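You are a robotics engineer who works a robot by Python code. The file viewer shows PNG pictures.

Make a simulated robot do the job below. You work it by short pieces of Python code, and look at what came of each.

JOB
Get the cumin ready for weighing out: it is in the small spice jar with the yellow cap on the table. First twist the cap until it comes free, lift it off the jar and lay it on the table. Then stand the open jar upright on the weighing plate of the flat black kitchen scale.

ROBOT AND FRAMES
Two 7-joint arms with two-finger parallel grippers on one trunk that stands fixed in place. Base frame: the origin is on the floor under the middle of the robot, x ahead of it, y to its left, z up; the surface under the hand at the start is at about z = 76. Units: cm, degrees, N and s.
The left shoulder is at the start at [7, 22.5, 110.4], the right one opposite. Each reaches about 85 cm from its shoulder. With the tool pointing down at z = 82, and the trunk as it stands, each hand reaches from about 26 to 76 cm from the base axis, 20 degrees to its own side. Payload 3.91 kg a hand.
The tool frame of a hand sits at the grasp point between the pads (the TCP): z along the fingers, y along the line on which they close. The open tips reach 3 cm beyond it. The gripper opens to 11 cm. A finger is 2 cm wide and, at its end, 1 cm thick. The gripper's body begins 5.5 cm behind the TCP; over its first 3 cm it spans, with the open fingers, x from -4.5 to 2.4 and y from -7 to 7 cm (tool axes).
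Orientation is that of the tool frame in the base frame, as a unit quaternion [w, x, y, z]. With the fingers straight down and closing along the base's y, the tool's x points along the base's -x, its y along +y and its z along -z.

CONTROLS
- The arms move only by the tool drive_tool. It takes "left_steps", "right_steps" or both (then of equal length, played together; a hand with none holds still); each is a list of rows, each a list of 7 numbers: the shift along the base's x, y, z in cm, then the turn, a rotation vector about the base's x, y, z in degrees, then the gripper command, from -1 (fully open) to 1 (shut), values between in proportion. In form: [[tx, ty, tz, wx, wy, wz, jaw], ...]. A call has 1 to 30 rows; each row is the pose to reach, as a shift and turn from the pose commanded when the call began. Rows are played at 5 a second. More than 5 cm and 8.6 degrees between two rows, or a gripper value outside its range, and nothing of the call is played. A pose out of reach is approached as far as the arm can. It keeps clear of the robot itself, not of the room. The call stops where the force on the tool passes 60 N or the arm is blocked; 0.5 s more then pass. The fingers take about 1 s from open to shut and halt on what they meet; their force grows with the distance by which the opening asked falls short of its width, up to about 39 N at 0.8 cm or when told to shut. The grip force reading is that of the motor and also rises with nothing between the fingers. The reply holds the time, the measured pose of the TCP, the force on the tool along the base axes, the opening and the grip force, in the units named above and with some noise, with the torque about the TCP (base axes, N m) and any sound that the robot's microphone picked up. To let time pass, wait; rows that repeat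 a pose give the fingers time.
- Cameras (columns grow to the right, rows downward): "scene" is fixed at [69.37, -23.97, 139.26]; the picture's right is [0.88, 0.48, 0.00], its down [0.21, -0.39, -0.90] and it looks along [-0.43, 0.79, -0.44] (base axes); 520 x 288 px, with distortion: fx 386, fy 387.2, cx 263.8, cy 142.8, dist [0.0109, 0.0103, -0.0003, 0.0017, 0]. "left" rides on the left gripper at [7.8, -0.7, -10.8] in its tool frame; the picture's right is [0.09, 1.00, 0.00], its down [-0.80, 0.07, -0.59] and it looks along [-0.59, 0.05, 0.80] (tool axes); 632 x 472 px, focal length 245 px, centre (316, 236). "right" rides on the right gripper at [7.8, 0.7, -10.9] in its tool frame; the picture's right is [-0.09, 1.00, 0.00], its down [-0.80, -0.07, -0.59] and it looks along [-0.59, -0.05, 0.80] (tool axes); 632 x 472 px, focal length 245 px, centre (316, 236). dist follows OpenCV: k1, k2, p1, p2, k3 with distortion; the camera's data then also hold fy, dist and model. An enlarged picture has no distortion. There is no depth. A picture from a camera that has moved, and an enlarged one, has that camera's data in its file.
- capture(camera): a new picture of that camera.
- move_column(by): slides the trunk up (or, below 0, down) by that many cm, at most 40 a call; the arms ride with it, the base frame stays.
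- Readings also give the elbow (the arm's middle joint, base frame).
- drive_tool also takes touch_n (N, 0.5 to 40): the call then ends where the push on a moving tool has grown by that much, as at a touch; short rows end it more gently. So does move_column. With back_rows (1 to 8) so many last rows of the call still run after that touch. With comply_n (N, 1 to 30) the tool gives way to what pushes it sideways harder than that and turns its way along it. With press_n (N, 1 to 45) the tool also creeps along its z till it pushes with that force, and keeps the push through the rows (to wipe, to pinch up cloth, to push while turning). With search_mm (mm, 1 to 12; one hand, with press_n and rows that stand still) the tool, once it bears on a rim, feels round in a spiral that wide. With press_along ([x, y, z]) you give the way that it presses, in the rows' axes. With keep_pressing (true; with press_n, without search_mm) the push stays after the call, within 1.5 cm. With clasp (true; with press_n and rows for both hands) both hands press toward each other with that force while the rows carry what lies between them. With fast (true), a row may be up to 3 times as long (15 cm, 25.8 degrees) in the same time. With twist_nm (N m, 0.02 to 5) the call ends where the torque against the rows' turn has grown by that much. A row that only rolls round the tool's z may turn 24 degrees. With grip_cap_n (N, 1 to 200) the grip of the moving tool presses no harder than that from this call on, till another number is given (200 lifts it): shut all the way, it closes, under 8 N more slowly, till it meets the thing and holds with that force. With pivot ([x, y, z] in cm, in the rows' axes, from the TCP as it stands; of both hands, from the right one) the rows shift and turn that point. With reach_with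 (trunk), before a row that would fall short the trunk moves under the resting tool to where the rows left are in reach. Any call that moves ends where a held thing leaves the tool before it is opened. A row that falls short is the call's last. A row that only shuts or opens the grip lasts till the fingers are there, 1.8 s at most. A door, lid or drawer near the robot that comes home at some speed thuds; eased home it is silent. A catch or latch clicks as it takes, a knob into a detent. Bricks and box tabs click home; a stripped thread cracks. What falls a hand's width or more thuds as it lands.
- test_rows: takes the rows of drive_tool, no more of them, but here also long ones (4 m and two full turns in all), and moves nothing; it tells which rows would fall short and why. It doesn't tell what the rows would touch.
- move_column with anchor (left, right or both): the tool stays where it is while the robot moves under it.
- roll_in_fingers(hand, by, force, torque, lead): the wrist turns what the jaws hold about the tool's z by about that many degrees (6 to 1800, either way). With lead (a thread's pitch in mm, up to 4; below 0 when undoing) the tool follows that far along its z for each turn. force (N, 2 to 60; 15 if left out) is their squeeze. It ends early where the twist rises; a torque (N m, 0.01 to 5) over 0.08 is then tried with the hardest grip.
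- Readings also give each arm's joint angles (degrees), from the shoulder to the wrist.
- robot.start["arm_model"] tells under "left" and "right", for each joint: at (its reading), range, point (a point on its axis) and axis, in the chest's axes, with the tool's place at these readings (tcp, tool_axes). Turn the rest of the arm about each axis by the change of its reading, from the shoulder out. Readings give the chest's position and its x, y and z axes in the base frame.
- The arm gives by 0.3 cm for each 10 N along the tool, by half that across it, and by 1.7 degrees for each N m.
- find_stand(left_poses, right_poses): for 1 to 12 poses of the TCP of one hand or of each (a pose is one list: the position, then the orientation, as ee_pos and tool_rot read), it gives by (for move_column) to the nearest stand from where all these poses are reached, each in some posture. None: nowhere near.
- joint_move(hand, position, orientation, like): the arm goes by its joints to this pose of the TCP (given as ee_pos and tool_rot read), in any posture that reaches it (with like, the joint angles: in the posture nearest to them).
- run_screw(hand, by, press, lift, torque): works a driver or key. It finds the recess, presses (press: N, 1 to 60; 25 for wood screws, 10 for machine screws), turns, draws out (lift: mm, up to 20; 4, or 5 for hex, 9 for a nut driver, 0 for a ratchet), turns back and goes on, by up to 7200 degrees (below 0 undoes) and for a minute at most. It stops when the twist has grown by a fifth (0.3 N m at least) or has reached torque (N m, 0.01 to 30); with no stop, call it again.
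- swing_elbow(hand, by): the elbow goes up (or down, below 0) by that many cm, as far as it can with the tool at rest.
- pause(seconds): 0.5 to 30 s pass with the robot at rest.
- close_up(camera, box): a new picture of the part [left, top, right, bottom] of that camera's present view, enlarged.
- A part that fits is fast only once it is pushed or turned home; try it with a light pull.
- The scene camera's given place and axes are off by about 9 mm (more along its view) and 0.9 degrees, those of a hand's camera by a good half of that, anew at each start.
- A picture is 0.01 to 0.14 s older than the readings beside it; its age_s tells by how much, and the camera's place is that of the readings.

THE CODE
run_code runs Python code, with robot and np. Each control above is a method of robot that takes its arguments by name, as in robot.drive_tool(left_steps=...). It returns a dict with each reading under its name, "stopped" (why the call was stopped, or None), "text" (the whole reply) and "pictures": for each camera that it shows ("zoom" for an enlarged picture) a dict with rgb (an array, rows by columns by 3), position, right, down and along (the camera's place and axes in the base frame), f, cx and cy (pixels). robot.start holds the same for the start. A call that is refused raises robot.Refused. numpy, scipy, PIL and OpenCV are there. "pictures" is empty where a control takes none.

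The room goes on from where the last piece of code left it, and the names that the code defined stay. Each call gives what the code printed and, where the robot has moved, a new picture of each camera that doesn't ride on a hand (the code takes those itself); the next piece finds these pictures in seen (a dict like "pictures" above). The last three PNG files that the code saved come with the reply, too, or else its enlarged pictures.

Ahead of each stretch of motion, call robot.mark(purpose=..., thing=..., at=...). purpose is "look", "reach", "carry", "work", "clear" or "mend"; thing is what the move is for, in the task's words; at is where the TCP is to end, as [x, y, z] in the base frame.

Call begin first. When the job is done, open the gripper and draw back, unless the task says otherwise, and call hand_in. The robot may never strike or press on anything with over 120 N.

Request:
begin()

```text
The code runs in /workdir/runs/start0.
clock: 0.0
left_ee_pos: [28.62, 42.43, 104.21]
left_tool_rot: [0.0, 0.0, 1.0, 0.0]
left_wrist_force: [-0.2, 0.2, 0.1]
left_torque: [0.01, 0.02, -0.01]
left_grip_width: 10.99
left_grip_force: 0.0
left_joint angles: [28.7, 134.5, -12.2, 125.0, -83.8, 44.1, 111.1]
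left_elbow: [-1.17, 44.49, 129.62]
right_ee_pos: [37.33, 4.24, 110.03]
right_tool_rot: [0.0, 0.0, 1.0, -0.001]
right_wrist_force: [0.2, 0.2, 0.5]
right_torque: [-0.01, -0.02, 0.01]
right_grip_width: 11.01
right_grip_force: 0.1
right_joint angles: [156.5, 4.2, -114.5, 98.6, -58.5, 62.6, -172.1]
right_elbow: [19.83, -22.83, 137.74]
trunk travel left (down, up): [-59.9, 34.1]
chest position: [0.32, 0.14, 110.32]
chest axes: [[1.0, 0.0, -0.0023], [0.0, 1.0, -0.0019], [0.0023, 0.0019, 1.0]]
at 0 s; pictures: scene
```

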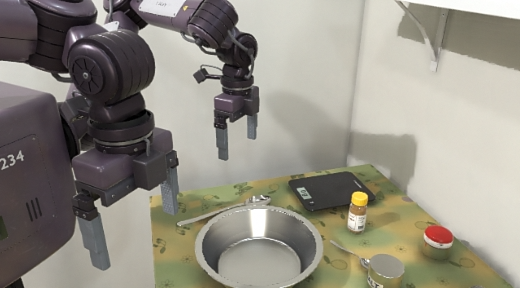

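```python
from PIL import Image
import json
print(robot.start.keys())
print(robot.start['arm_model'])
def save(p,name,s=1):
    im=Image.fromarray(np.asarray(p['rgb']).astype('uint8'))
    if s!=1: im=im.resize((int(im.width*s),int(im.height*s)),Image.LANCZOS)
    im.save(name)
def meta(p): return {k:v for k,v in p.items() if k!='rgb'}
S0=robot.capture(camera='scene')['pictures']['scene']
L0=robot.capture(camera='left')['pictures']['left']
R0=robot.capture(camera='right')['pictures']['right']
save(S0,'s0.png',2.5);save(L0,'l0.png',2);save(R0,'r0.png',2)
for p in (S0,L0,R0): print(meta(p))
```

```text
dict_keys(['stopped', 'text', 'clock', 'left_ee_pos', 'left_tool_rot', 'left_wrist_force', 'left_torque', 'left_grip_width', 'left_grip_force', 'left_joint angles', 'left_elbow', 'right_ee_pos', 'right_tool_rot', 'right_wrist_force', 'right_torque', 'right_grip_width', 'right_grip_force', 'right_joint angles', 'right_elbow', 'trunk travel left (down, up)', 'chest position', 'chest axes', 'pictures', 'arm_model'])
{'left': {'at': [28.67, 134.49, -12.21, 124.97, -83.76, 44.14, 111.11], 'range': [[-66.0, 170.0], [-23.0, 147.0], [-147.0, 147.0], [2.0, 144.0], [-84.0, 84.0], [-115.0, 115.0], [-172.0, 172.0]], 'point': [[6.75, 15.29, 0.06], [6.75, 22.29, 0.08], [3.71, 28.7, 5.62], [-1.53, 43.95, 19.22], [26.2, 37.1, 18.48], [28.1, 41.98, 13.12], [28.12, 41.99, 7.62]], 'axis': [[0.0, -1.0, -0.0019], [0.8763, -0.0009, 0.4818], [0.3377, -0.7121, -0.6155], [0.1507, 0.6864, -0.7115], [-0.2557, -0.6681, -0.6987], [-0.9329, 0.3601, -0.0029], [-0.0038, -0.002, 1.0]], 'slides': [False, False, False, False, False, False, False], 'tcp': [28.17, 42.02, -5.88], 'tool_axes': [[-1.0, -0.0001, -0.0038], [-0.0001, 1.0, 0.002], [0.0038, 0.002, -1.0]]}, 'right': {'at': [156.51, 4.24, -114.46, 98.59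, -58.53, 62.65, -172.14], 'range': [[-66.0, 170.0], [-23.0, 147.0], [-147.0, 147.0], [2.0, 144.0], [-84.0, 84.0], [-115.0, 115.0], [-172.0, 172.0]], 'point': [[6.75, -15.71, 0.0], [6.75, -22.71, -0.01], [10.3, -23.39, 8.23], [19.42, -23.17, 27.25], [30.11, 2.86, 22.3], [36.72, 3.78, 18.88], [36.74, 3.8, 13.38]], 'axis': [[0.0, -1.0, -0.0019], [0.918, 0.0008, -0.3965], [0.3955, -0.0757, 0.9154], [-0.8235, 0.4122, 0.3899], [0.4518, 0.0607, 0.8901], [-0.1372, 0.9905, 0.002], [0.0038, 0.0026, -1.0]], 'slides': [False, False, False, False, False, False, False], 'tcp': [36.79, 3.83, -0.12], 'tool_axes': [[-1.0, -0.0004, -0.0038], [-0.0004, 1.0, 0.0026], [0.0038, 0.0026, -1.0]]}}
{'position': array([ 69.37, -23.97, 139.26]), 'right': array([0.8795, 0.4759, 0.    ]), 'down': array([ 0.2097, -0.3875, -0.8977]), 'along': array([-0.4273,  0.7895, -0.4406]), 'f': 386.0, 'cx': 263.8, 'cy': 142.8, 'fy': 387.2, 'dist': array([ 0.0109,  0.0103, -0.0003,  0.0017,  0.    ]), 'model': 'radial', 'age_s': 0.05}
{'position': array([ 20.9 ,  41.65, 115.12]), 'right': array([-0.0877,  0.9961, -0.0014]), 'down': array([0.8019, 0.0714, 0.5931]), 'along': array([ 0.591 ,  0.0509, -0.8052]), 'f': 245.0, 'cx': 316.0, 'cy': 236.0, 'age_s': 0.024}
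{'position': array([ 29.42,   5.08, 120.82]), 'right': array([ 0.0865,  0.9963, -0.0017]), 'down': array([ 0.8019, -0.0686,  0.5935]), 'along': array([ 0.5912, -0.0527, -0.8048]), 'f': 245.0, 'cx': 316.0, 'cy': 236.0, 'age_s': 0.046}
at 0 s; pictures: s0.png, l0.png, r0.png
```

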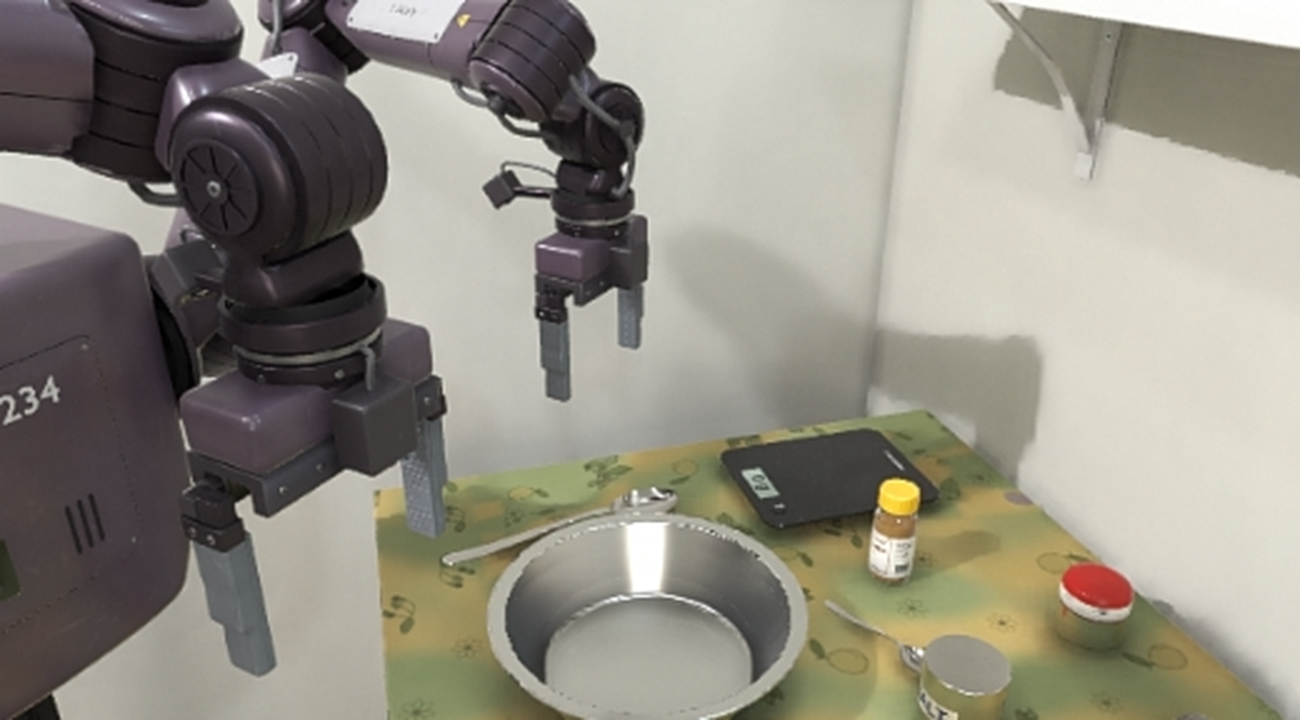

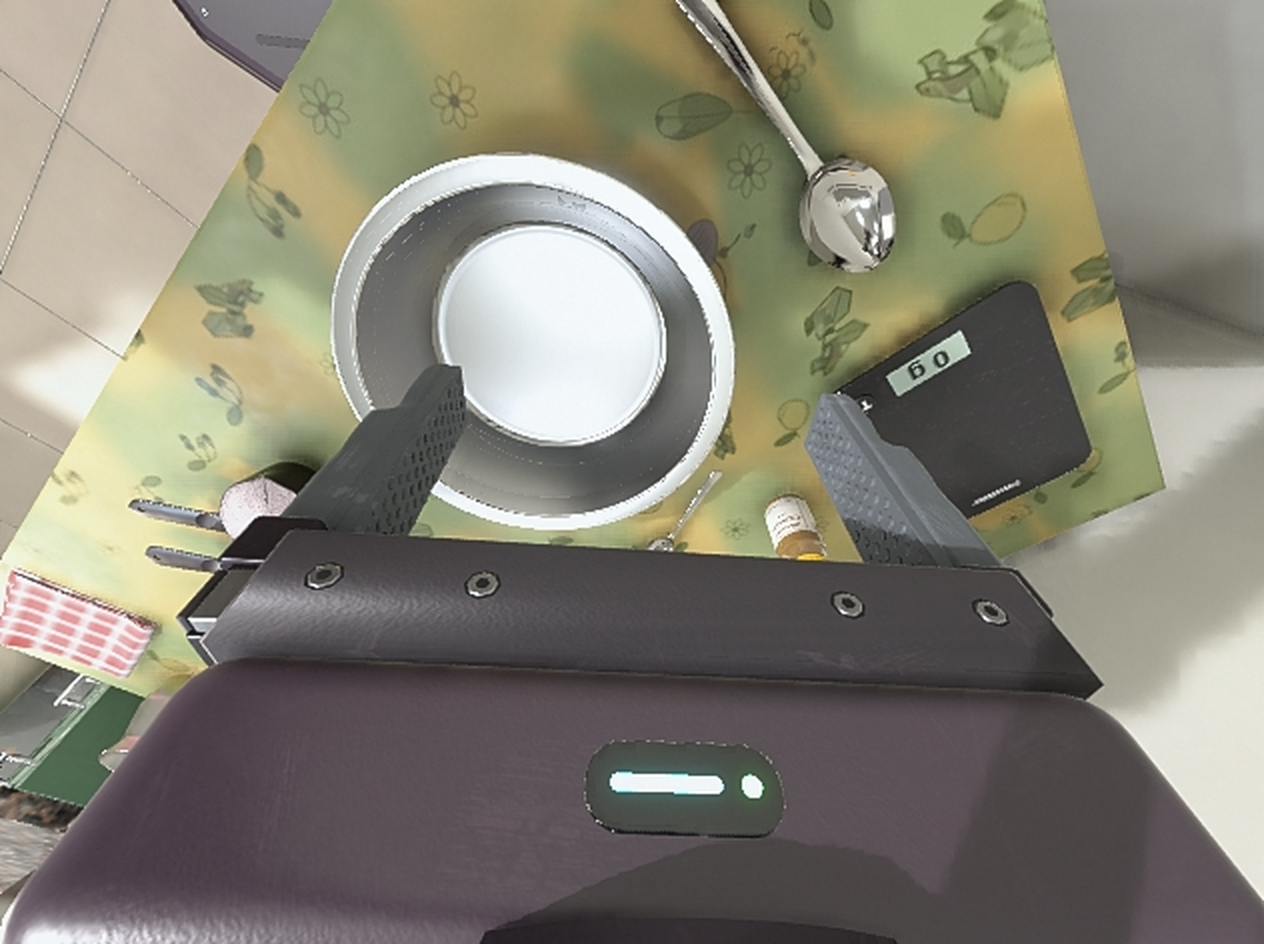

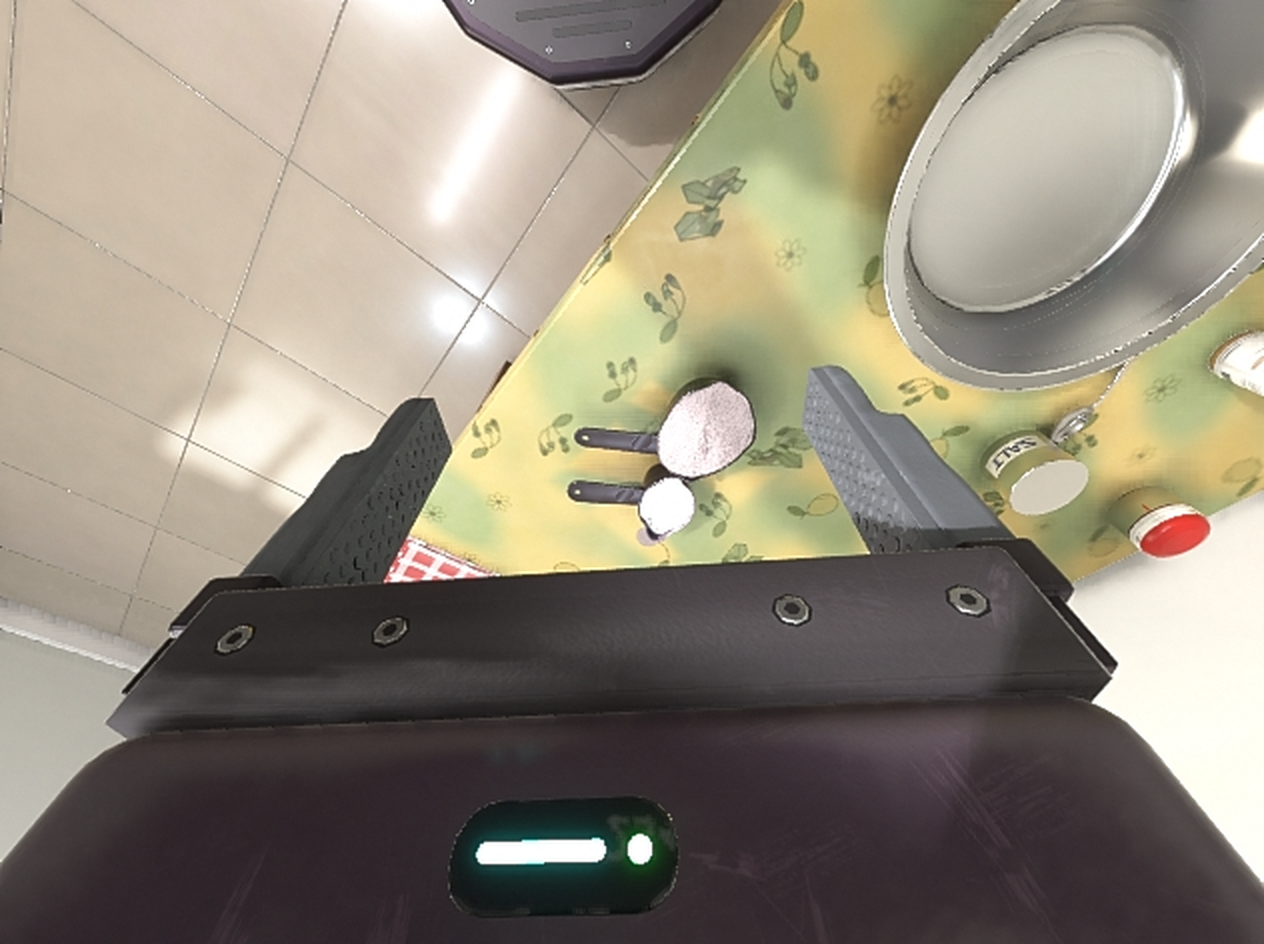

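```python
Z1=robot.close_up(camera='scene',box=[320,180,410,245])['pictures']['zoom']
Z2=robot.close_up(camera='scene',box=[275,155,395,230])['pictures']['zoom']
Z3=robot.close_up(camera='left',box=[350,220,450,295])['pictures']['zoom']
for i,p in enumerate((Z1,Z2,Z3)):
    print(meta(p),p['rgb'].shape); save(p,f'z{i+1}.png',2)
```

```text
{'position': array([ 69.37, -23.97, 139.26]), 'right': array([0.8795, 0.4759, 0.    ]), 'down': array([ 0.2097, -0.3875, -0.8977]), 'along': array([-0.4273,  0.7895, -0.4406]), 'f': 1723.6, 'cx': -190.4, 'cy': -165.4, 'age_s': 0.05} (289, 520, 3)
{'position': array([ 69.37, -23.97, 139.26]), 'right': array([0.8795, 0.4759, 0.    ]), 'down': array([ 0.2097, -0.3875, -0.8977]), 'along': array([-0.4273,  0.7895, -0.4406]), 'f': 1493.2, 'cx': -14.5, 'cy': -47.2, 'age_s': 0.05} (289, 520, 3)
{'position': array([ 20.9 ,  41.65, 115.12]), 'right': array([-0.0877,  0.9961, -0.0014]), 'down': array([0.8019, 0.0714, 0.5931]), 'along': array([ 0.591 ,  0.0509, -0.8052]), 'f': 1541.8, 'cx': -212.6, 'cy': 100.7, 'age_s': 0.024} (472, 632, 3)
at 0 s; pictures: z1.png, z2.png, z3.png
```

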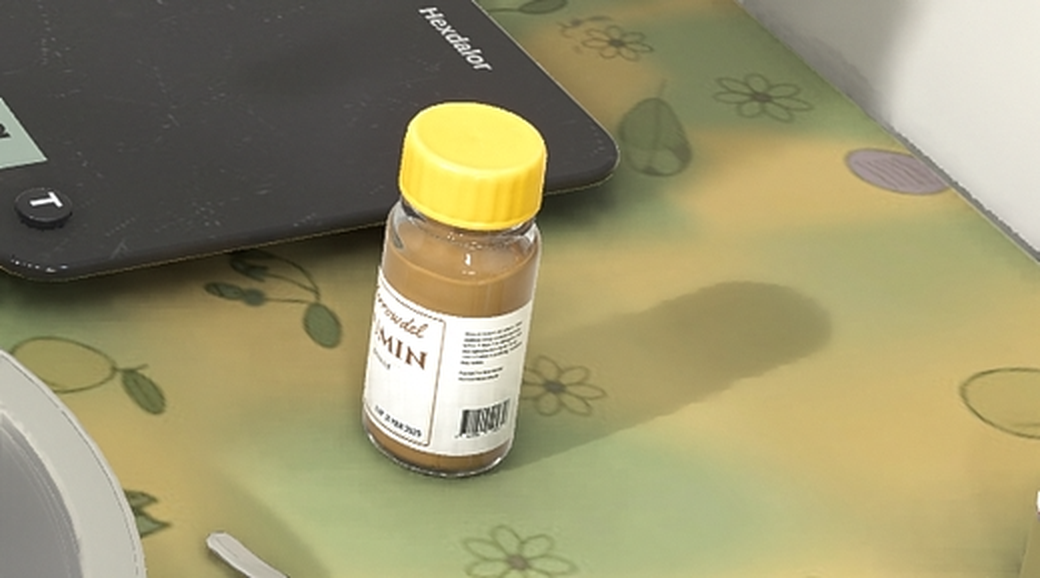

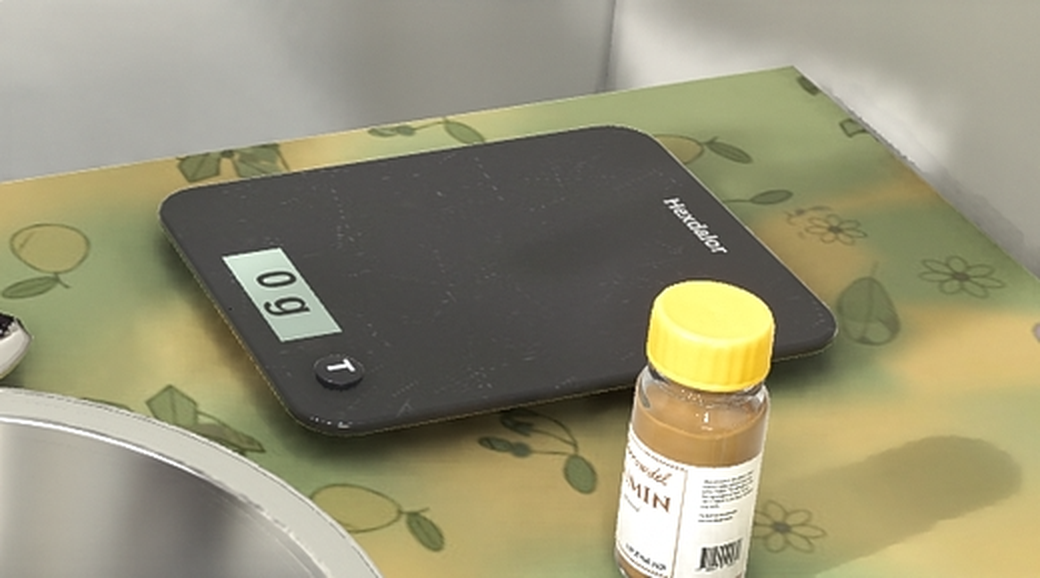

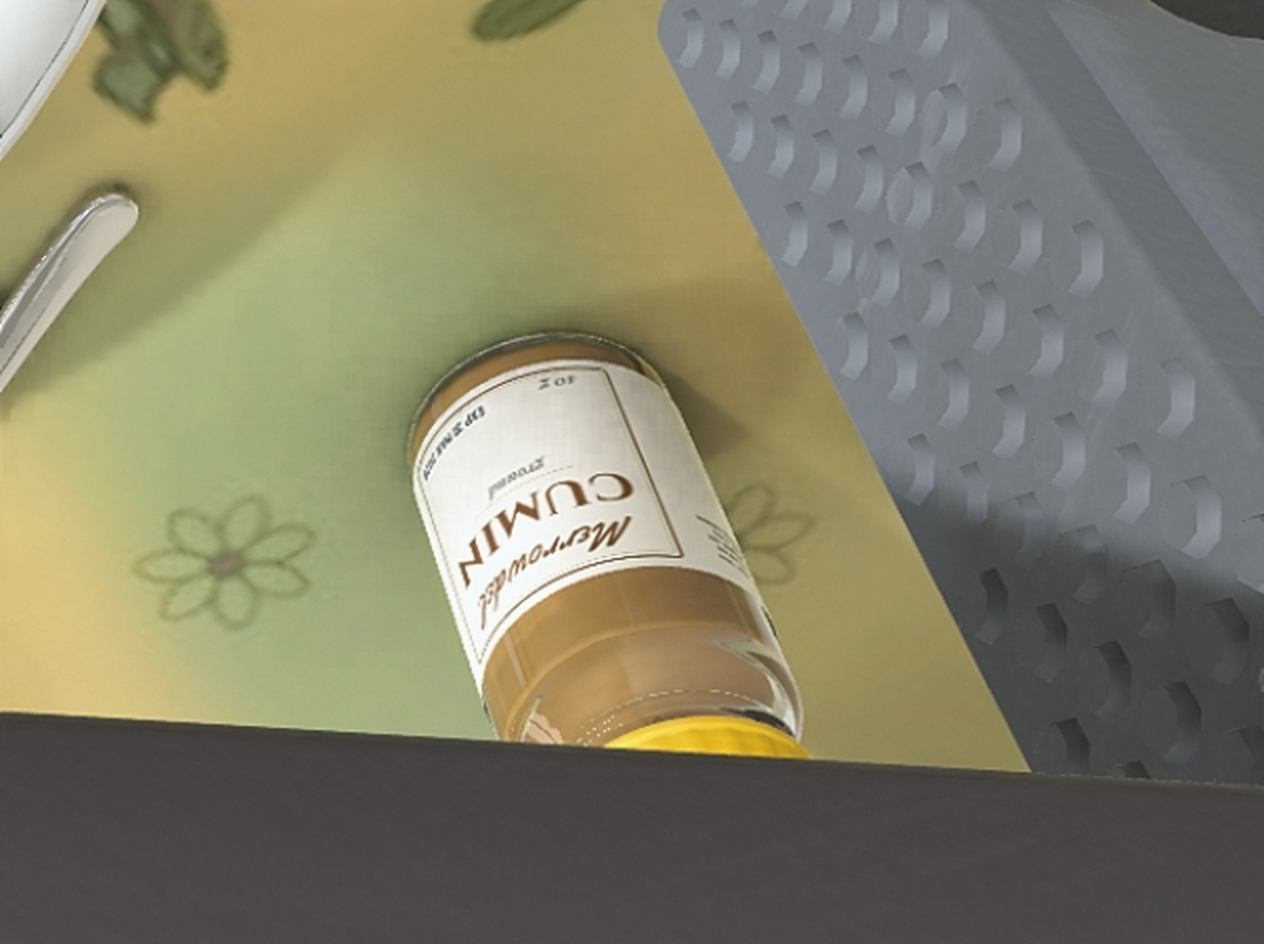

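```python
import cv2
def ray(p,u,v):
    fy=p.get('fy',p['f'])
    if 'dist' in p:
        K=np.array([[p['f'],0,p['cx']],[0,fy,p['cy']],[0,0,1]])
        x,y=cv2.undistortPoints(np.array([[[u,v]]],float),K,np.array(p['dist']))[0,0]
    else: x,y=(u-p['cx'])/p['f'],(v-p['cy'])/fy
    d=x*np.array(p['right'])+y*np.array(p['down'])+np.array(p['along'])
    return np.array(p['position'],float),d/np.linalg.norm(d)
def onz(p,u,v,z):
    o,d=ray(p,u,v); return o+d*(z-o[2])/d[2]
def tri(*obs):
    A=np.zeros((3,3));b=np.zeros(3);rs=[]
    for p,u,v in obs:
        o,d=ray(p,u,v);M=np.eye(3)-np.outer(d,d);A+=M;b+=M@o;rs.append((o,M))
    X=np.linalg.solve(A,b)
    return X.round(2),[round(float(np.linalg.norm(M@(X-o))),2) for o,M in rs]
def proj(p,X):
    d=np.array(X,float)-p['position']
    z=d@p['along']
    return np.stack([p['cx']+p['f']*(d@p['right'])/z,p['cy']+p.get('fy',p['f'])*(d@p['down'])/z],-1)
np.set_printoptions(precision=2,suppress=True)
print('flower',tri((Z1,515/2,561/2),(Z3,225/2,566/2),(R0,1163/2,388/2)),tri((Z1,515/2,561/2),(Z3,225/2,566/2)),tri((Z3,225/2,566/2),(R0,1163/2,388/2)))
print('spoon end',tri((Z1,213/2,538/2),(Z3,125/2,203/2)))
print('T',tri((Z2,340/2,367/2),(L0,866/2,405/2)))
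print('table corner',tri((Z2,794/2,67/2),(L0,1165/2,488/2)))
for n,p,u,v in [('jar base',Z1,440/2,432/2),('jar base',Z3,540/2,440/2),('flower',Z1,515/2,561/2),('flower',Z3,225/2,566/2),('flower',R0,1163/2,388/2)]:
    print(n,onz(p,u,v,76))
Z4=robot.close_up(camera='right',box=[472,150,632,290])['pictures']['zoom']
Z5=robot.close_up(camera='left',box=[400,125,600,290])['pictures']['zoom']
Z6=robot.close_up(camera='scene',box=[300,180,520,288])['pictures']['zoom']
save(Z4,'z4.png',2);save(Z5,'z5.png',2);save(Z6,'z6.png',2)
```

```text
flower (array([55.97, 55.36, 75.68]), [1.68, 0.79, 0.91]) (array([55.98, 55.29, 75.06]), [1.22, 1.22]) (array([56.17, 55.89, 76.34]), [0.06, 0.06])
spoon end (array([48.35, 52.03, 75.13]), [1.23, 1.23])
T (array([38.82, 62.67, 76.94]), [1.26, 1.26])
table corner (array([46.41, 97.13, 75.01]), [1.42, 1.42])
jar base [52.4  56.89 76.  ]
jar base [53.11 60.61 76.  ]
flower [55.78 52.46 76.  ]
flower [56.4  55.98 76.  ]
flower [56.43 56.33 76.  ]
at 0 s; pictures: z4.png, z5.png, z6.png
```

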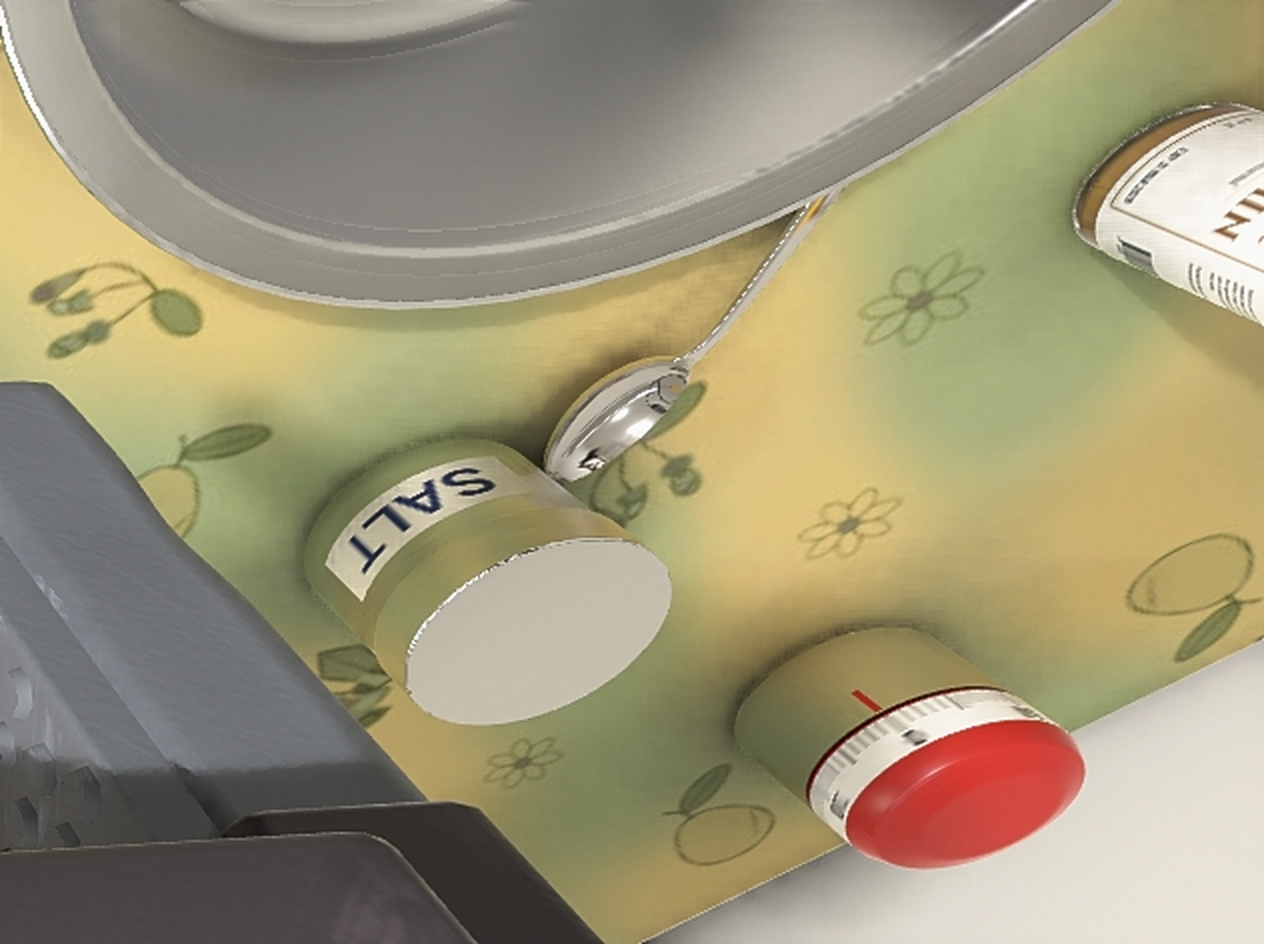

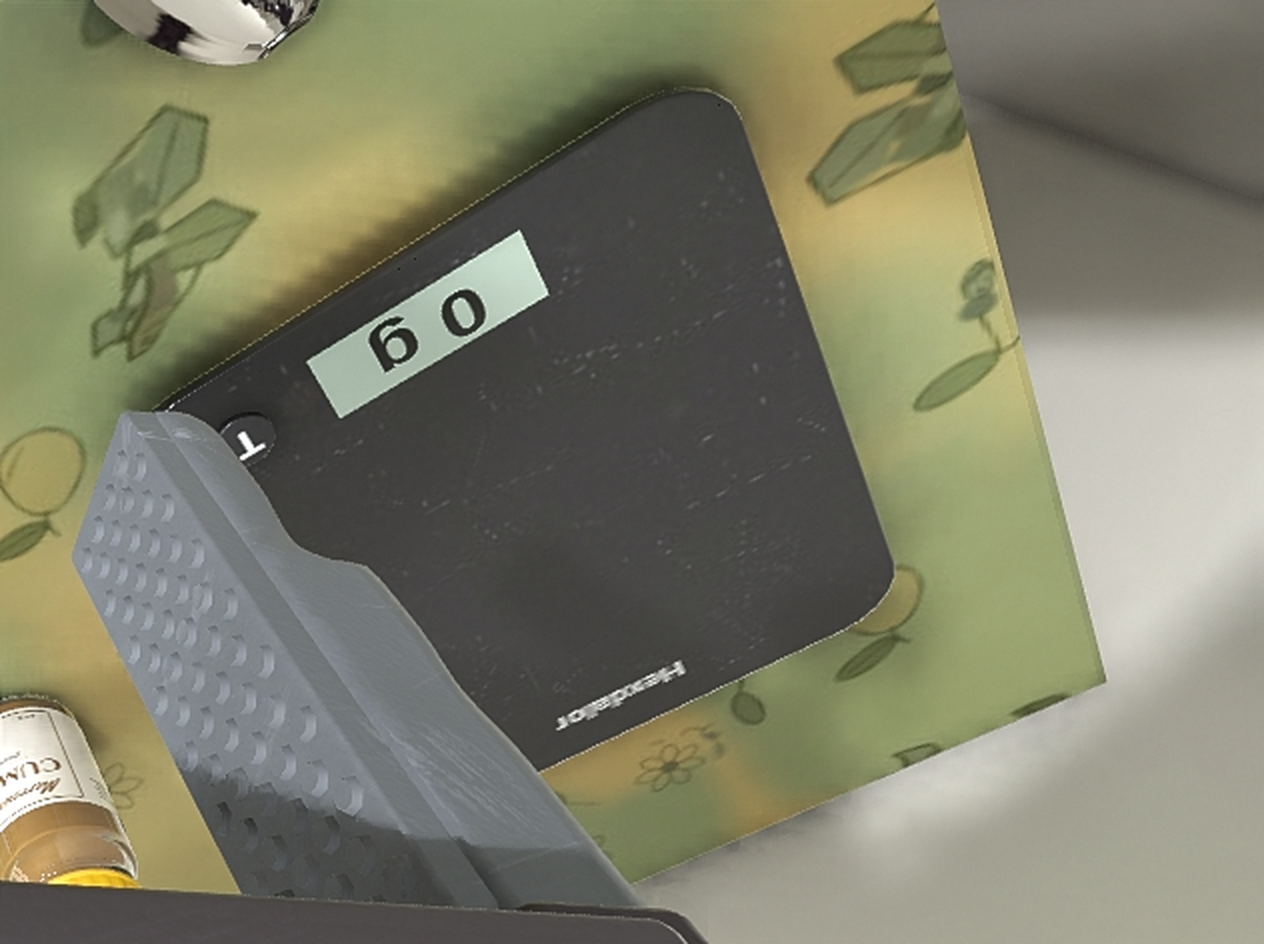

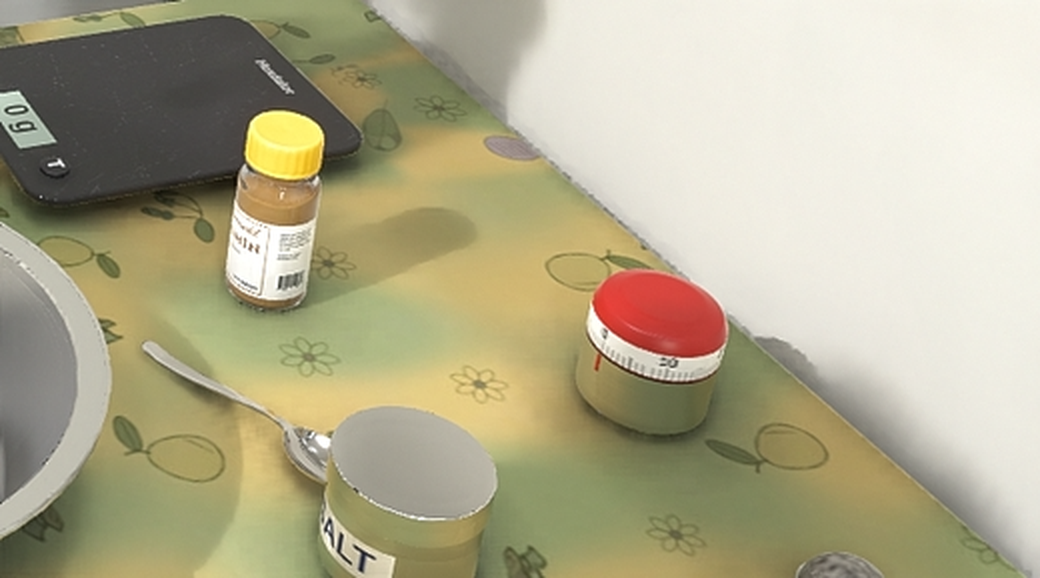

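```python
from PIL import ImageDraw
def ortho(p,z=76,xr=(0,100),yr=(-25,105),s=9):
    xs=np.arange(xr[1],xr[0],-1/s);ys=np.arange(yr[1],yr[0],-1/s)
    X,Y=np.meshgrid(xs,ys,indexing='ij')
    P=np.stack([X,Y,np.full_like(X,z)],-1)
    uv=proj(p,P).astype('float32')
    im=cv2.remap(np.asarray(p['rgb']).astype('uint8'),uv[...,0]-.5,uv[...,1]-.5,cv2.INTER_CUBIC)
    im[((P-p['position'])@p['along'])<0]=0
    im=Image.fromarray(im);d=ImageDraw.Draw(im)
    for x in range(int(np.ceil(xr[0]/10))*10,xr[1]+1,10):
        d.line([(0,(xr[1]-x)*s),(im.width,(xr[1]-x)*s)],fill=(0,90,255));d.text((2,(xr[1]-x)*s),f'x{x}',fill=(255,0,0))
    for y in range(int(np.ceil(yr[0]/10))*10,yr[1]+1,10):
        d.line([((yr[1]-y)*s,0),((yr[1]-y)*s,im.height)],fill=(0,90,255));d.text(((yr[1]-y)*s,2),f'y{y}',fill=(255,0,0))
    return im
ortho(L0).save('oL.png');ortho(R0).save('oR.png')
Z7=robot.close_up(camera='scene',box=[170,30,290,170])['pictures']['zoom'];save(Z7,'z7.png',3)
print(meta(Z7))
```

```text
{'position': array([ 69.37, -23.97, 139.26]), 'right': array([0.88, 0.48, 0.  ]), 'down': array([ 0.21, -0.39, -0.9 ]), 'along': array([-0.43,  0.79, -0.44]), 'f': 799.6, 'cx': 330.0, 'cy': 232.6, 'age_s': 0.05}
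at 0 s; pictures: oL.png, oR.png, z7.png
```

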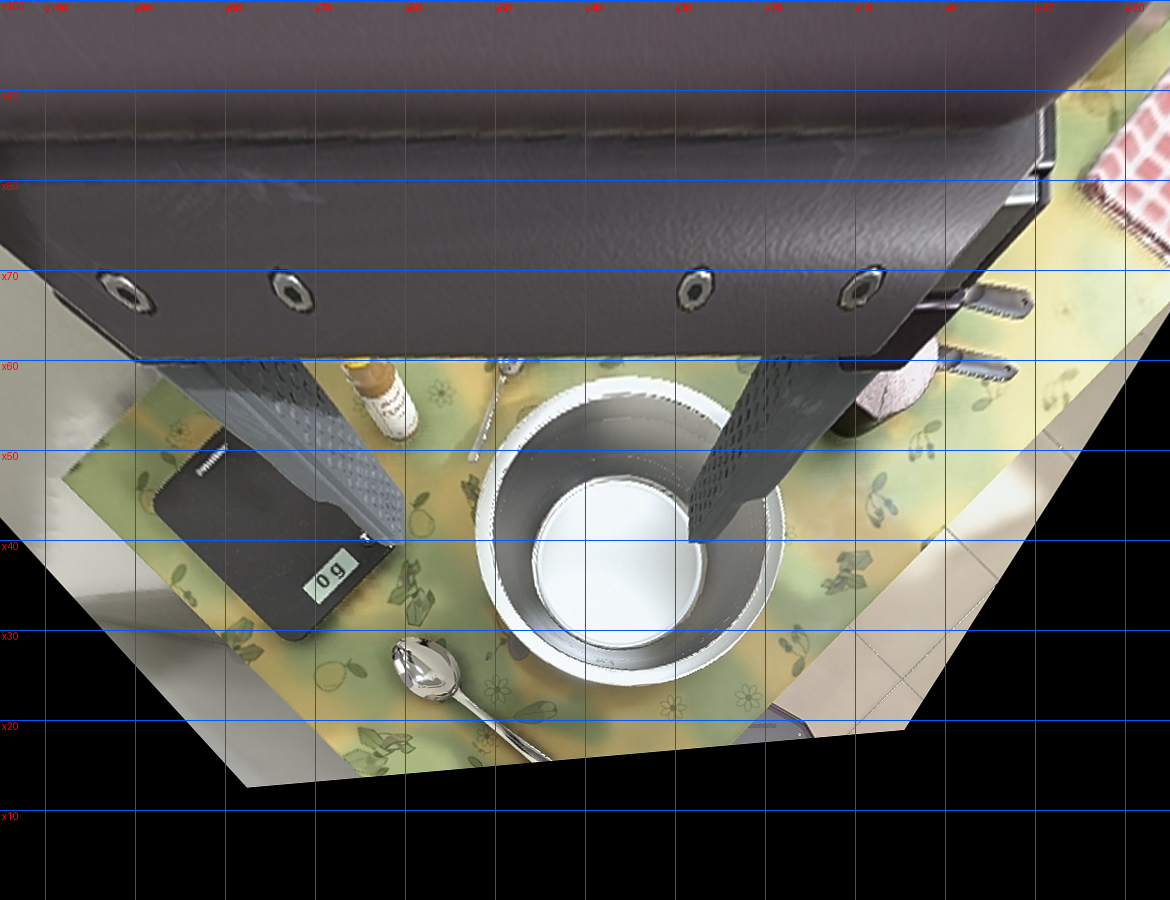

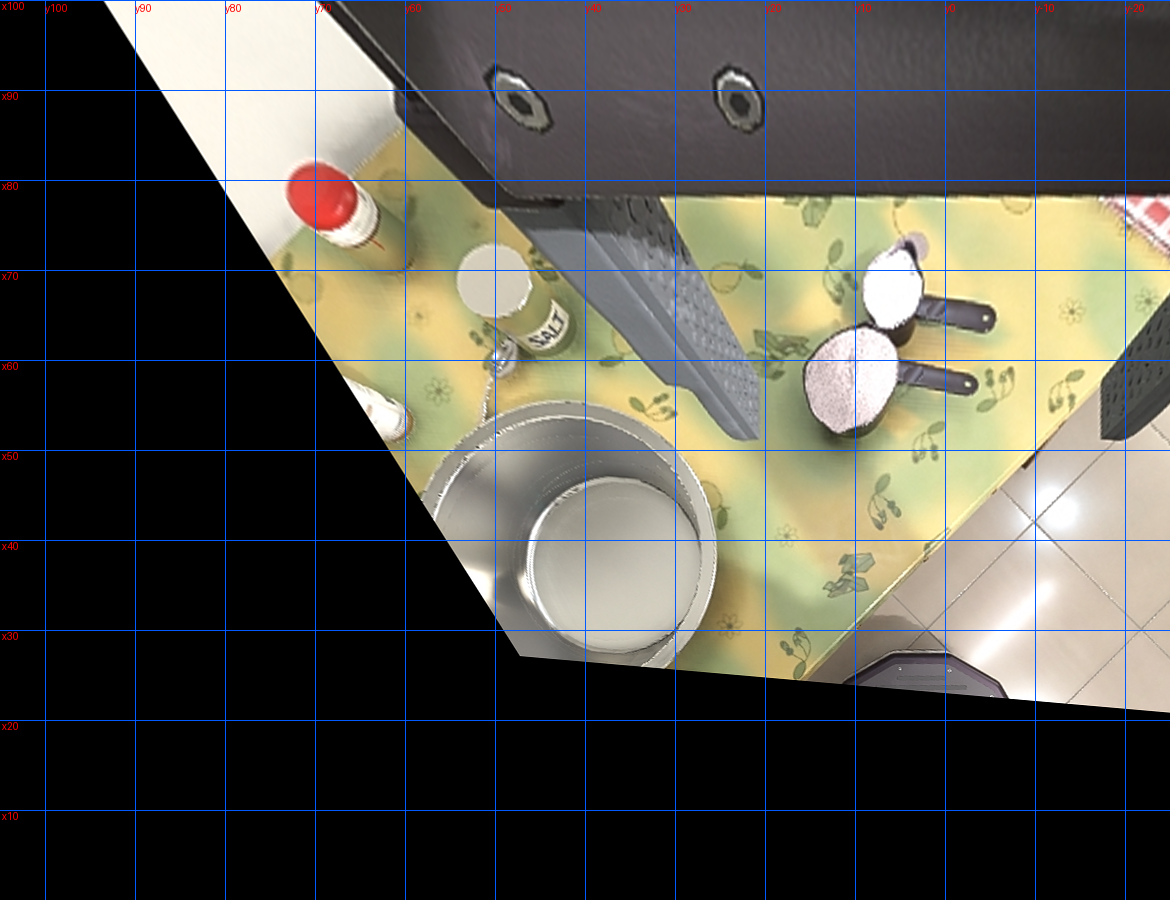

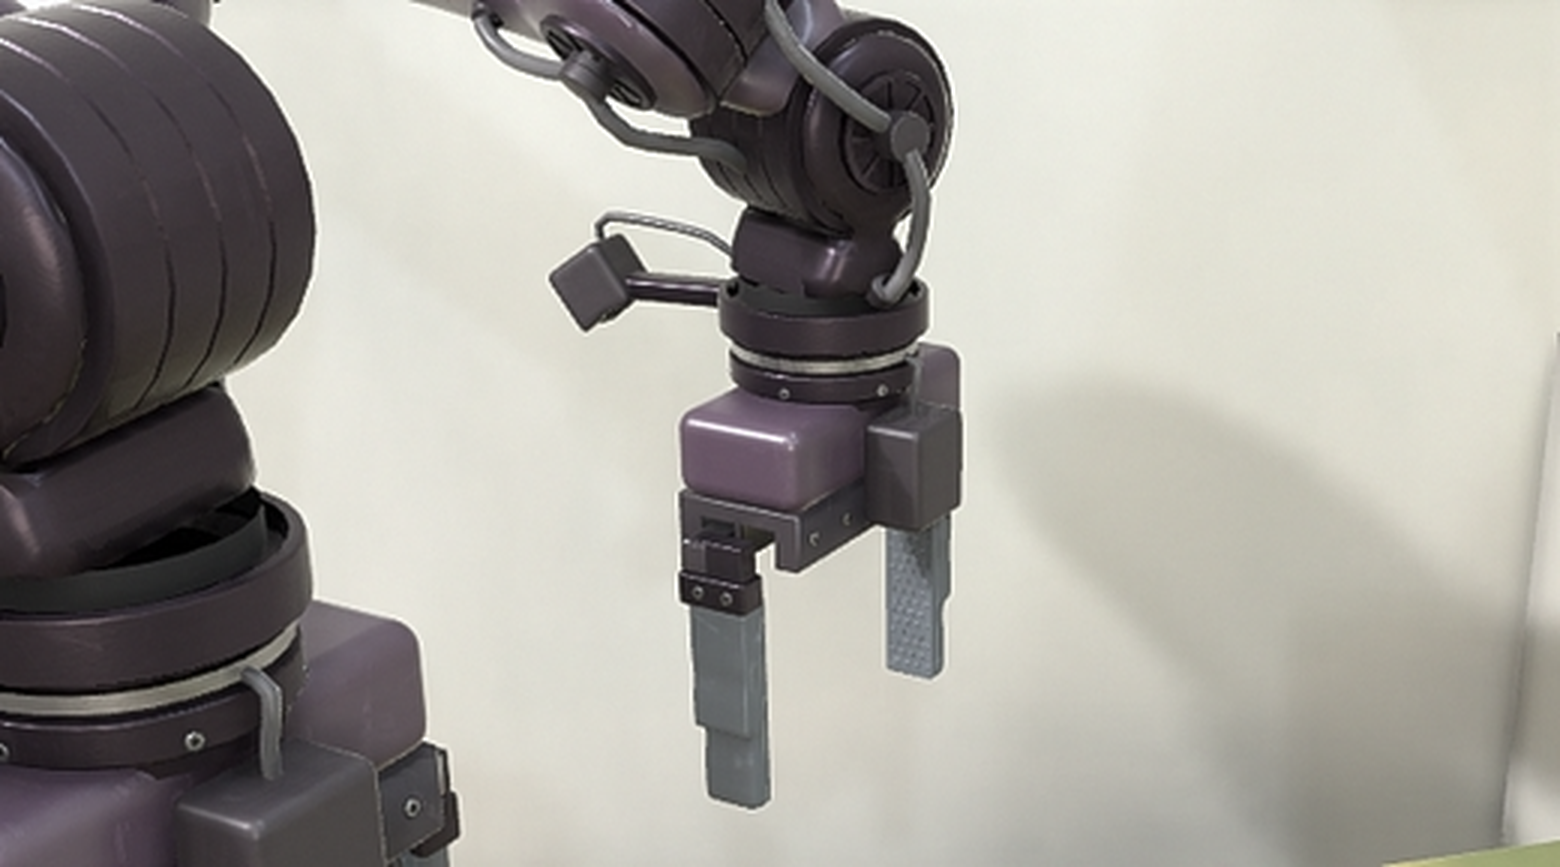

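```python
from scipy.spatial.transform import Rotation as Rot, Slerp
from scipy.optimize import least_squares
def corr(p,c):
    q=dict(p);R=Rot.from_rotvec(np.radians(c[3:])).as_matrix()
    B=np.stack([p['right'],p['down'],p['along']],1)
    q['position']=p['position']+B@c[:3]
    B2=B@R
    q['right'],q['down'],q['along']=B2.T
    return q
def o2p(p,a,b): # ortho pixel -> image pixel
    return proj(p,[100-b/9,105-a/9,76])
tab=[ [('s',Z1,515/2,561/2),('l',Z3,225/2,566/2),('r',Z4,921/2,300/2)],
 [('s',Z6,479/2,384/2),('r',Z4,849/2,524/2)],[('s',Z6,672/2,535/2),('r',Z4,522/2,762/2)],
 [('s',Z2,834/2,229/2),('l',Z5,670/2,766/2)],[('s',Z2,794/2,67/2),('l',Z5,1105/2,680/2)],
 [('s',Z2,728/2,150/2),('l',Z5,865/2,658/2)],[('s',Z2,463/2,131/2),('l',Z5,955/2,381/2)],[('s',Z2,776/2,197/2),('l',Z5,748/2,707/2)],
 [('l',L0,*o2p(L0,893,510)),('r',R0,*o2p(R0,895,511))],[('l',L0,*o2p(L0,880,484)),('r',R0,*o2p(R0,883,485))],[('l',L0,*o2p(L0,930,427)),('r',R0,*o2p(R0,933,429))]]
disp=[[('s',Z2,a/2,b/2),('l',Z5,c/2,d/2)] for a,b,c,d in [(223,257,522,229),(279,248,550,293),(342,331,340,418),(281,342,306,360)]]
known=[(Z7,910/3,676/3,[28.62,47.93,101.21]),(Z7,735/3,805/3,[28.62,35.93,101.21]),(S0,424/2.5,535/2.5,[37.33,9.74,107.03]),(S0,250/2.5,672/2.5,[37.33,-2.26,107.03])]
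def aerr(p,u,v,X):
    o,d=ray(p,u,v);w=np.array(X)-o;w/=np.linalg.norm(w);return np.degrees(np.cross(d,w))
def res(x):
    C={'s':x[0:6],'l':x[6:12],'r':x[12:18]};zt,zs=x[18:20];P=x[20:].reshape(-1,2);r=[]
    r+=list(C['s']/[.7,.7,1,.7,.7,.7])+list(C['l']/.35)+list(C['r']/.35)+[(zt-76)/.5]
    for i,ob in enumerate(tab+disp):
        X=[*P[i],zt if i<len(tab) else zs]
        for k,p,u,v in ob: r+=list(aerr(corr(p,C[k]),u,v,X)/(0.04 if p['f']>500 else .12))
    for p,u,v,X in known: r+=list(aerr(corr(p,C['s']),u,v,X)/.12)
    return np.array(r)
x0=np.r_[np.zeros(18),76,78,np.array([onz(*ob[1][1:],76)[:2] for ob in tab+disp]).ravel()]
sol=least_squares(res,x0);x=sol.x
print(sol.cost,x[:18].reshape(3,6),x[18:20],x[20:].reshape(-1,2))
print(np.sqrt(np.diag(np.linalg.inv(sol.jac.T@sol.jac)))[:22])
CS,CL,CR=x[:6],x[6:12],x[12:18]
zt,zs=x[18:20]
z1,z2,z3,z4,z5,z6,z7=corr(Z1,CS),corr(Z2,CS),corr(Z3,CL),corr(Z4,CR),corr(Z5,CL),corr(Z6,CS),corr(Z7,CS)
print('jar',onz(z1,439/2,434/2,zt),onz(z3,540/2,440/2,zt))
print('scale corners',[onz(z2,a/2,b/2,zs) for a,b in [(148,195),(632,120),(852,340),(312,438)]])
def circ(c,r,z,n=72):
    t=np.linspace(0,2*np.pi,n);return np.stack([c[0]+r*np.cos(t),c[1]+r*np.sin(t),np.full(n,z)],1)
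def overlay(p,curves,name,s=2):
    im=Image.fromarray(np.asarray(p['rgb']).astype('uint8'));im=im.resize((int(im.width*s),int(im.height*s)),Image.LANCZOS);d=ImageDraw.Draw(im)
    for c in curves: d.line([tuple(q) for q in proj(p,c)*s],fill=(255,0,0))
    im.save(name)
def axdist(p,u,v,c):
    o,d=ray(p,u,v);n=np.array([-d[1],d[0]]);n/=np.linalg.norm(n);return abs((np.array(c[:2])-o[:2])@n)
edges=[(z1,362/2,415/2),(z1,380/2,270/2),(z1,515/2,432/2),(z1,540/2,260/2),(z3,415/2,490/2),(z3,478/2,680/2),(z3,668/2,395/2),(z3,752/2,575/2),(z4,1100/2,248/2),(z4,1260/2,323/2)]
j=least_squares(lambda v:[axdist(p,a,b,v)-v[2] for p,a,b in edges],[53,61,2.2]);print(j.x,j.fun);J=j.x
def zat(p,u,v,c,off=0):
    o,d=ray(p,u,v);h=np.linalg.norm(d[:2]);t=((np.array(c[:2])-o[:2])@d[:2]/h+off)/h;return o+t*d
print('cap top',zat(z1,475/2,137/2,J),'cap bottom front',zat(z1,470/2,229/2,J,-2.05),'base front',zat(z1,440/2,476/2,J,-2.1),'shoulder',zat(z1,541/2,238/2,J),'cap r',axdist(z1,401/2,165/2,J),axdist(z1,545/2,175/2,J))
print('cam housing',[zat(z7,a/3,b/3,[20,41.7]) for a,b in [(548,283),(586,330),(620,235),(610,213)]])
```

```text
9.899566295768848 [[ 0.59 -0.11  0.    0.87  0.49 -0.44]
 [-0.15 -0.11 -0.27 -0.1  -0.07  0.29]
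 [ 0.12 -0.1   0.25  0.1  -0.16  0.1 ]] [76.05 77.77] [[56.45 55.8 ]
 [64.72 57.93]
 [74.59 51.56]
 [52.24 85.05]
 [47.11 98.33]
 [46.8  89.15]
 [36.39 85.19]
 [49.36 86.37]
 [43.08  5.56]
 [45.97  6.91]
 [52.18  1.37]
 [32.37 68.41]
 [34.07 70.08]
 [38.38 65.78]
 [36.65 64.03]]
[0.31 0.24 0.38 0.16 0.22 0.23 0.26 0.23 0.21 0.26 0.22 0.15 0.28 0.26
 0.26 0.25 0.23 0.2  0.29 0.26 0.21 0.37]
jar [52.98 60.34 76.05] [53.18 60.46 76.05]
scale corners [array([27.87, 71.19, 77.77]), array([43.09, 86.73, 77.77]), array([55.18, 74.46, 77.77]), array([39.97, 58.94, 77.77])]
[52.9  60.31  2.18] [-0.01  0.    0.02 -0.    0.01  0.   -0.03  0.03 -0.04  0.02]
cap top [52.84 60.3  86.35] cap bottom front [53.45 58.33 84.64] base front [53.58 58.3  76.17] shoulder [54.98 60.67 83.43] cap r 1.9661499572497483 1.964864233841946
cam housing [array([ 18.51,  40.51, 116.85]), array([ 19.44,  41.26, 115.13]), array([ 20.51,  42.08, 118.44]), array([ 20.27,  41.91, 119.21])]
at 0 s; pictures: none, as the robot has not moved
```

```python
AM=robot.start['arm_model']
def q2R(q): return Rot.from_quat([q[1],q[2],q[3],q[0]])
def R2q(R): q=R.as_quat();return [float(q[3]),*map(float,q[:3])]
def fk(h,q,st=None):
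    st=st or robot.start
    m=AM[h];R=np.eye(3);t=np.zeros(3);pts=[]
    for i in range(7):
        p=np.array(m['point'][i]);pts.append(R@p+t)
        Ri=Rot.from_rotvec(np.array(m['axis'][i])*np.radians(q[i]-m['at'][i])).as_matrix()
        t=t+R@(p-Ri@p);R=R@Ri
    C=np.array(st['chest axes']).T;c=np.array(st['chest position'])
    return C@(R@np.array(m['tcp'])+t)+c,Rot.from_matrix(C@R@np.array(m['tool_axes']).T),np.array(pts)@C.T+c
def side(head,tilt):
    h,t=np.radians([head,tilt]);z=np.array([np.cos(h)*np.cos(t),np.sin(h)*np.cos(t),-np.sin(t)]);x=np.array([np.cos(h)*np.sin(t),np.sin(h)*np.sin(t),np.cos(t)])
    return Rot.from_matrix(np.stack([x,np.cross(z,x),z],1))
def down(yaw): return Rot.from_euler('z',yaw,degrees=True)*q2R([0,0,1,0])
def ik(h,P,R,q0,w=.002):
    rg=np.array(AM[h]['range'])
    def f(q):
        p,r,_=fk(h,q);return np.r_[p-P,(r*R.inv()).as_rotvec()*30,w*(q-q0)]
    s=least_squares(f,np.clip(q0,rg[:,0]+.5,rg[:,1]-.5),bounds=(rg[:,0],rg[:,1]));return s.x,np.linalg.norm(s.fun[:6])
qL=np.array(robot.start['left_joint angles']);qR=np.array(robot.start['right_joint angles'])
print(fk('left',qL)[0],fk('right',qR)[0])
rng=np.random.default_rng(0)
for name,h,P,R in [('grasp','left',[52,60.2,81.3],side(7,14)),('meet','left',[44,17,91],side(-35,14)),('scale','left',[42,73,83],side(35,14)),('cap','right',[45,17,97],down(-90))]:
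    print(name);rg=np.array(AM[h]['range']);out=[]
    for i in range(14):
        q,e=ik(h,np.array(P),R,rng.uniform(rg[:,0],rg[:,1]))
        if e<.1: out.append((q,fk(h,q)[2][3]))
    for q,e in sorted(out,key=lambda a:a[1][2]): print('  ',q.round(0),e.round(0))
```

```text
[ 28.46  42.16 104.3 ] [ 37.13   3.97 110.07]
grasp
   [   9.   16.   60.   81.  -57.  -19. -172.] [13. 32. 83.]
   [ 26.   8.  79.  78. -68. -37. 172.] [20. 29. 84.]
   [ -12.   34.   39.   85.  -34.   -1. -148.] [ 4. 40. 86.]
   [ -21.   43.   30.   86.  -21.    3. -136.] [ 1. 44. 90.]
   [ -25.   49.   27.   87.  -14.    5. -130.] [ 1. 46. 92.]
   [ -30.   55.   22.   87.   -5.    6. -122.] [ 0. 48. 95.]
   [ -36.   63.   18.   87.    5.    6. -113.] [ 1. 50. 99.]
   [  81.   91. -130.   85.   34.   -2.  -86.] [  8.  52. 109.]
   [  66.   91. -115.   85.   35.   -2.  -85.] [  8.  52. 109.]
   [ 25.  91. -75.  85.  35.  -2. -85.] [  8.  52. 109.]
   [-42.  94. -12.  84.  39.  -4. -81.] [ 10.  52. 110.]
meet
   [ -40.   66.   11.  140.   -5.  -10. -124.] [  1.  50. 100.]
   [ 102.   94. -140.  140.   16.  -11. -117.] [  7.  52. 109.]
   [  74.   93. -113.  140.   18.  -11. -117.] [  7.  52. 109.]
   [  55.   92.  -95.  140.   19.  -11. -116.] [  8.  52. 110.]
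   [  27.   93.  -67.  140.   20.  -11. -116.] [  8.  52. 110.]
   [  15.   93.  -55.  140.   20.  -11. -116.] [  8.  52. 111.]
   [ -33.  105.  -13.  140.   33.  -13. -112.] [ 13.  52. 115.]
scale
   [   6.   15.   68.   86.  -37.  -24. -172.] [11. 32. 82.]
   [ 70.  12. 120.  87. -32. -65. 103.] [ 34.  30. 100.]
   [ 73.  12. 121.  87. -27. -66.  96.] [ 34.  31. 101.]
   [-66.  67.  36.  88.  19. -13. -95.] [ -2.  50. 104.]
   [  98.  107. -138.   88.   26.  -16.  -87.] [ -0.  52. 108.]
   [ 93.  23. 126.  88.  18. -68.  37.] [ 34.  36. 110.]
   [  70.  102. -120.   87.   31.  -20.  -78.] [  3.  52. 111.]
   [170.  77. 123.  86.  40. -28. -62.] [  9.  52. 115.]
   [137.  65. 138.  85.  46. -38. -45.] [ 16.  50. 118.]
   [128.  59. 139.  84.  48. -43. -38.] [ 19.  49. 118.]
cap
at 0 s; pictures: none, as the robot has not moved
```

```python
for P in ([45,17,97],[44,13,97],[42,10,97],[40,8,97],[45,17,102],[44,13,92],[43,13,79],[42,10,79]):
    q,e=ik('right',np.array(P),down(-90),qR+[0,0,0,0,0,0,90],w=.0005);print(P,q.round(0),round(e,2),fk('right',q)[2][3].round(0))
    print('   ',robot.find_stand(right_poses=[P+R2q(down(-90))])['text'][:200])
def rows_to(p0,R0_,poses,jaws):
    jaws=np.broadcast_to(jaws,len(poses))
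    return [[*map(float,np.array(p)-p0),*map(float,np.degrees((R*R0_.inv()).as_rotvec())),float(j)] for (p,R),j in zip(poses,jaws)]
pR=np.array(robot.start['right_ee_pos']);pL=np.array(robot.start['left_ee_pos'])
print(robot.test_rows(right_steps=rows_to(pR,down(0),[([45,17,105],down(-90)),([45,17,97],down(-90)),([43,13,79],down(-90))],0)))
```

```text
[45, 17, 97] [ 119.  -23. -105.   55.  -84.   37. -103.] 0.22 [ 31.  -9. 123.]
    by: None
[44, 13, 97] [ 137.  -16. -122.   79.  -51.   52.  -79.] 0.0 [ 27. -13. 130.]
    by: 0.0
[42, 10, 97] [ 138.   -9. -119.   90.  -51.   48.  -77.] 0.0 [ 27. -16. 132.]
    by: 0.0
[40, 8, 97] [ 140.   -4. -118.   97.  -51.   45.  -75.] 0.0 [ 27. -19. 132.]
    by: 0.0
[45, 17, 102] [ 141.  -23. -124.   68.  -49.   63.  -79.] 0.57 [ 25.  -9. 131.]
    by: None
[44, 13, 92] [ 131.  -17. -123.   81.  -49.   45.  -77.] 0.0 [ 29. -12. 128.]
    by: 0.0
[43, 13, 79] [ 115.  -21. -130.   79.  -44.   31.  -75.] 0.0 [ 32. -10. 121.]
    by: 0.0
[42, 10, 79] [ 117.  -16. -130.   87.  -43.   28.  -74.] 0.0 [ 33. -13. 122.]
    by: 0.0
{'stopped': None, 'text': "right hand would fall short: row 1, 2, 3 (row 1: the arm would meet the robot's body; short by 5.9 cm and 35.0 degrees; another posture of the arm reaches the last pose; with reach_with the robot looks for a place from which the rows are in reach)", 'right hand would fall short': "row 1, 2, 3 (row 1: the arm would meet the robot's body; short by 5.9 cm and 35.0 degrees; another posture of the arm reaches the last pose; with reach_with the robot looks for a place from which the rows are in reach)", 'pictures': {}}
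at 0 s; pictures: scene
```

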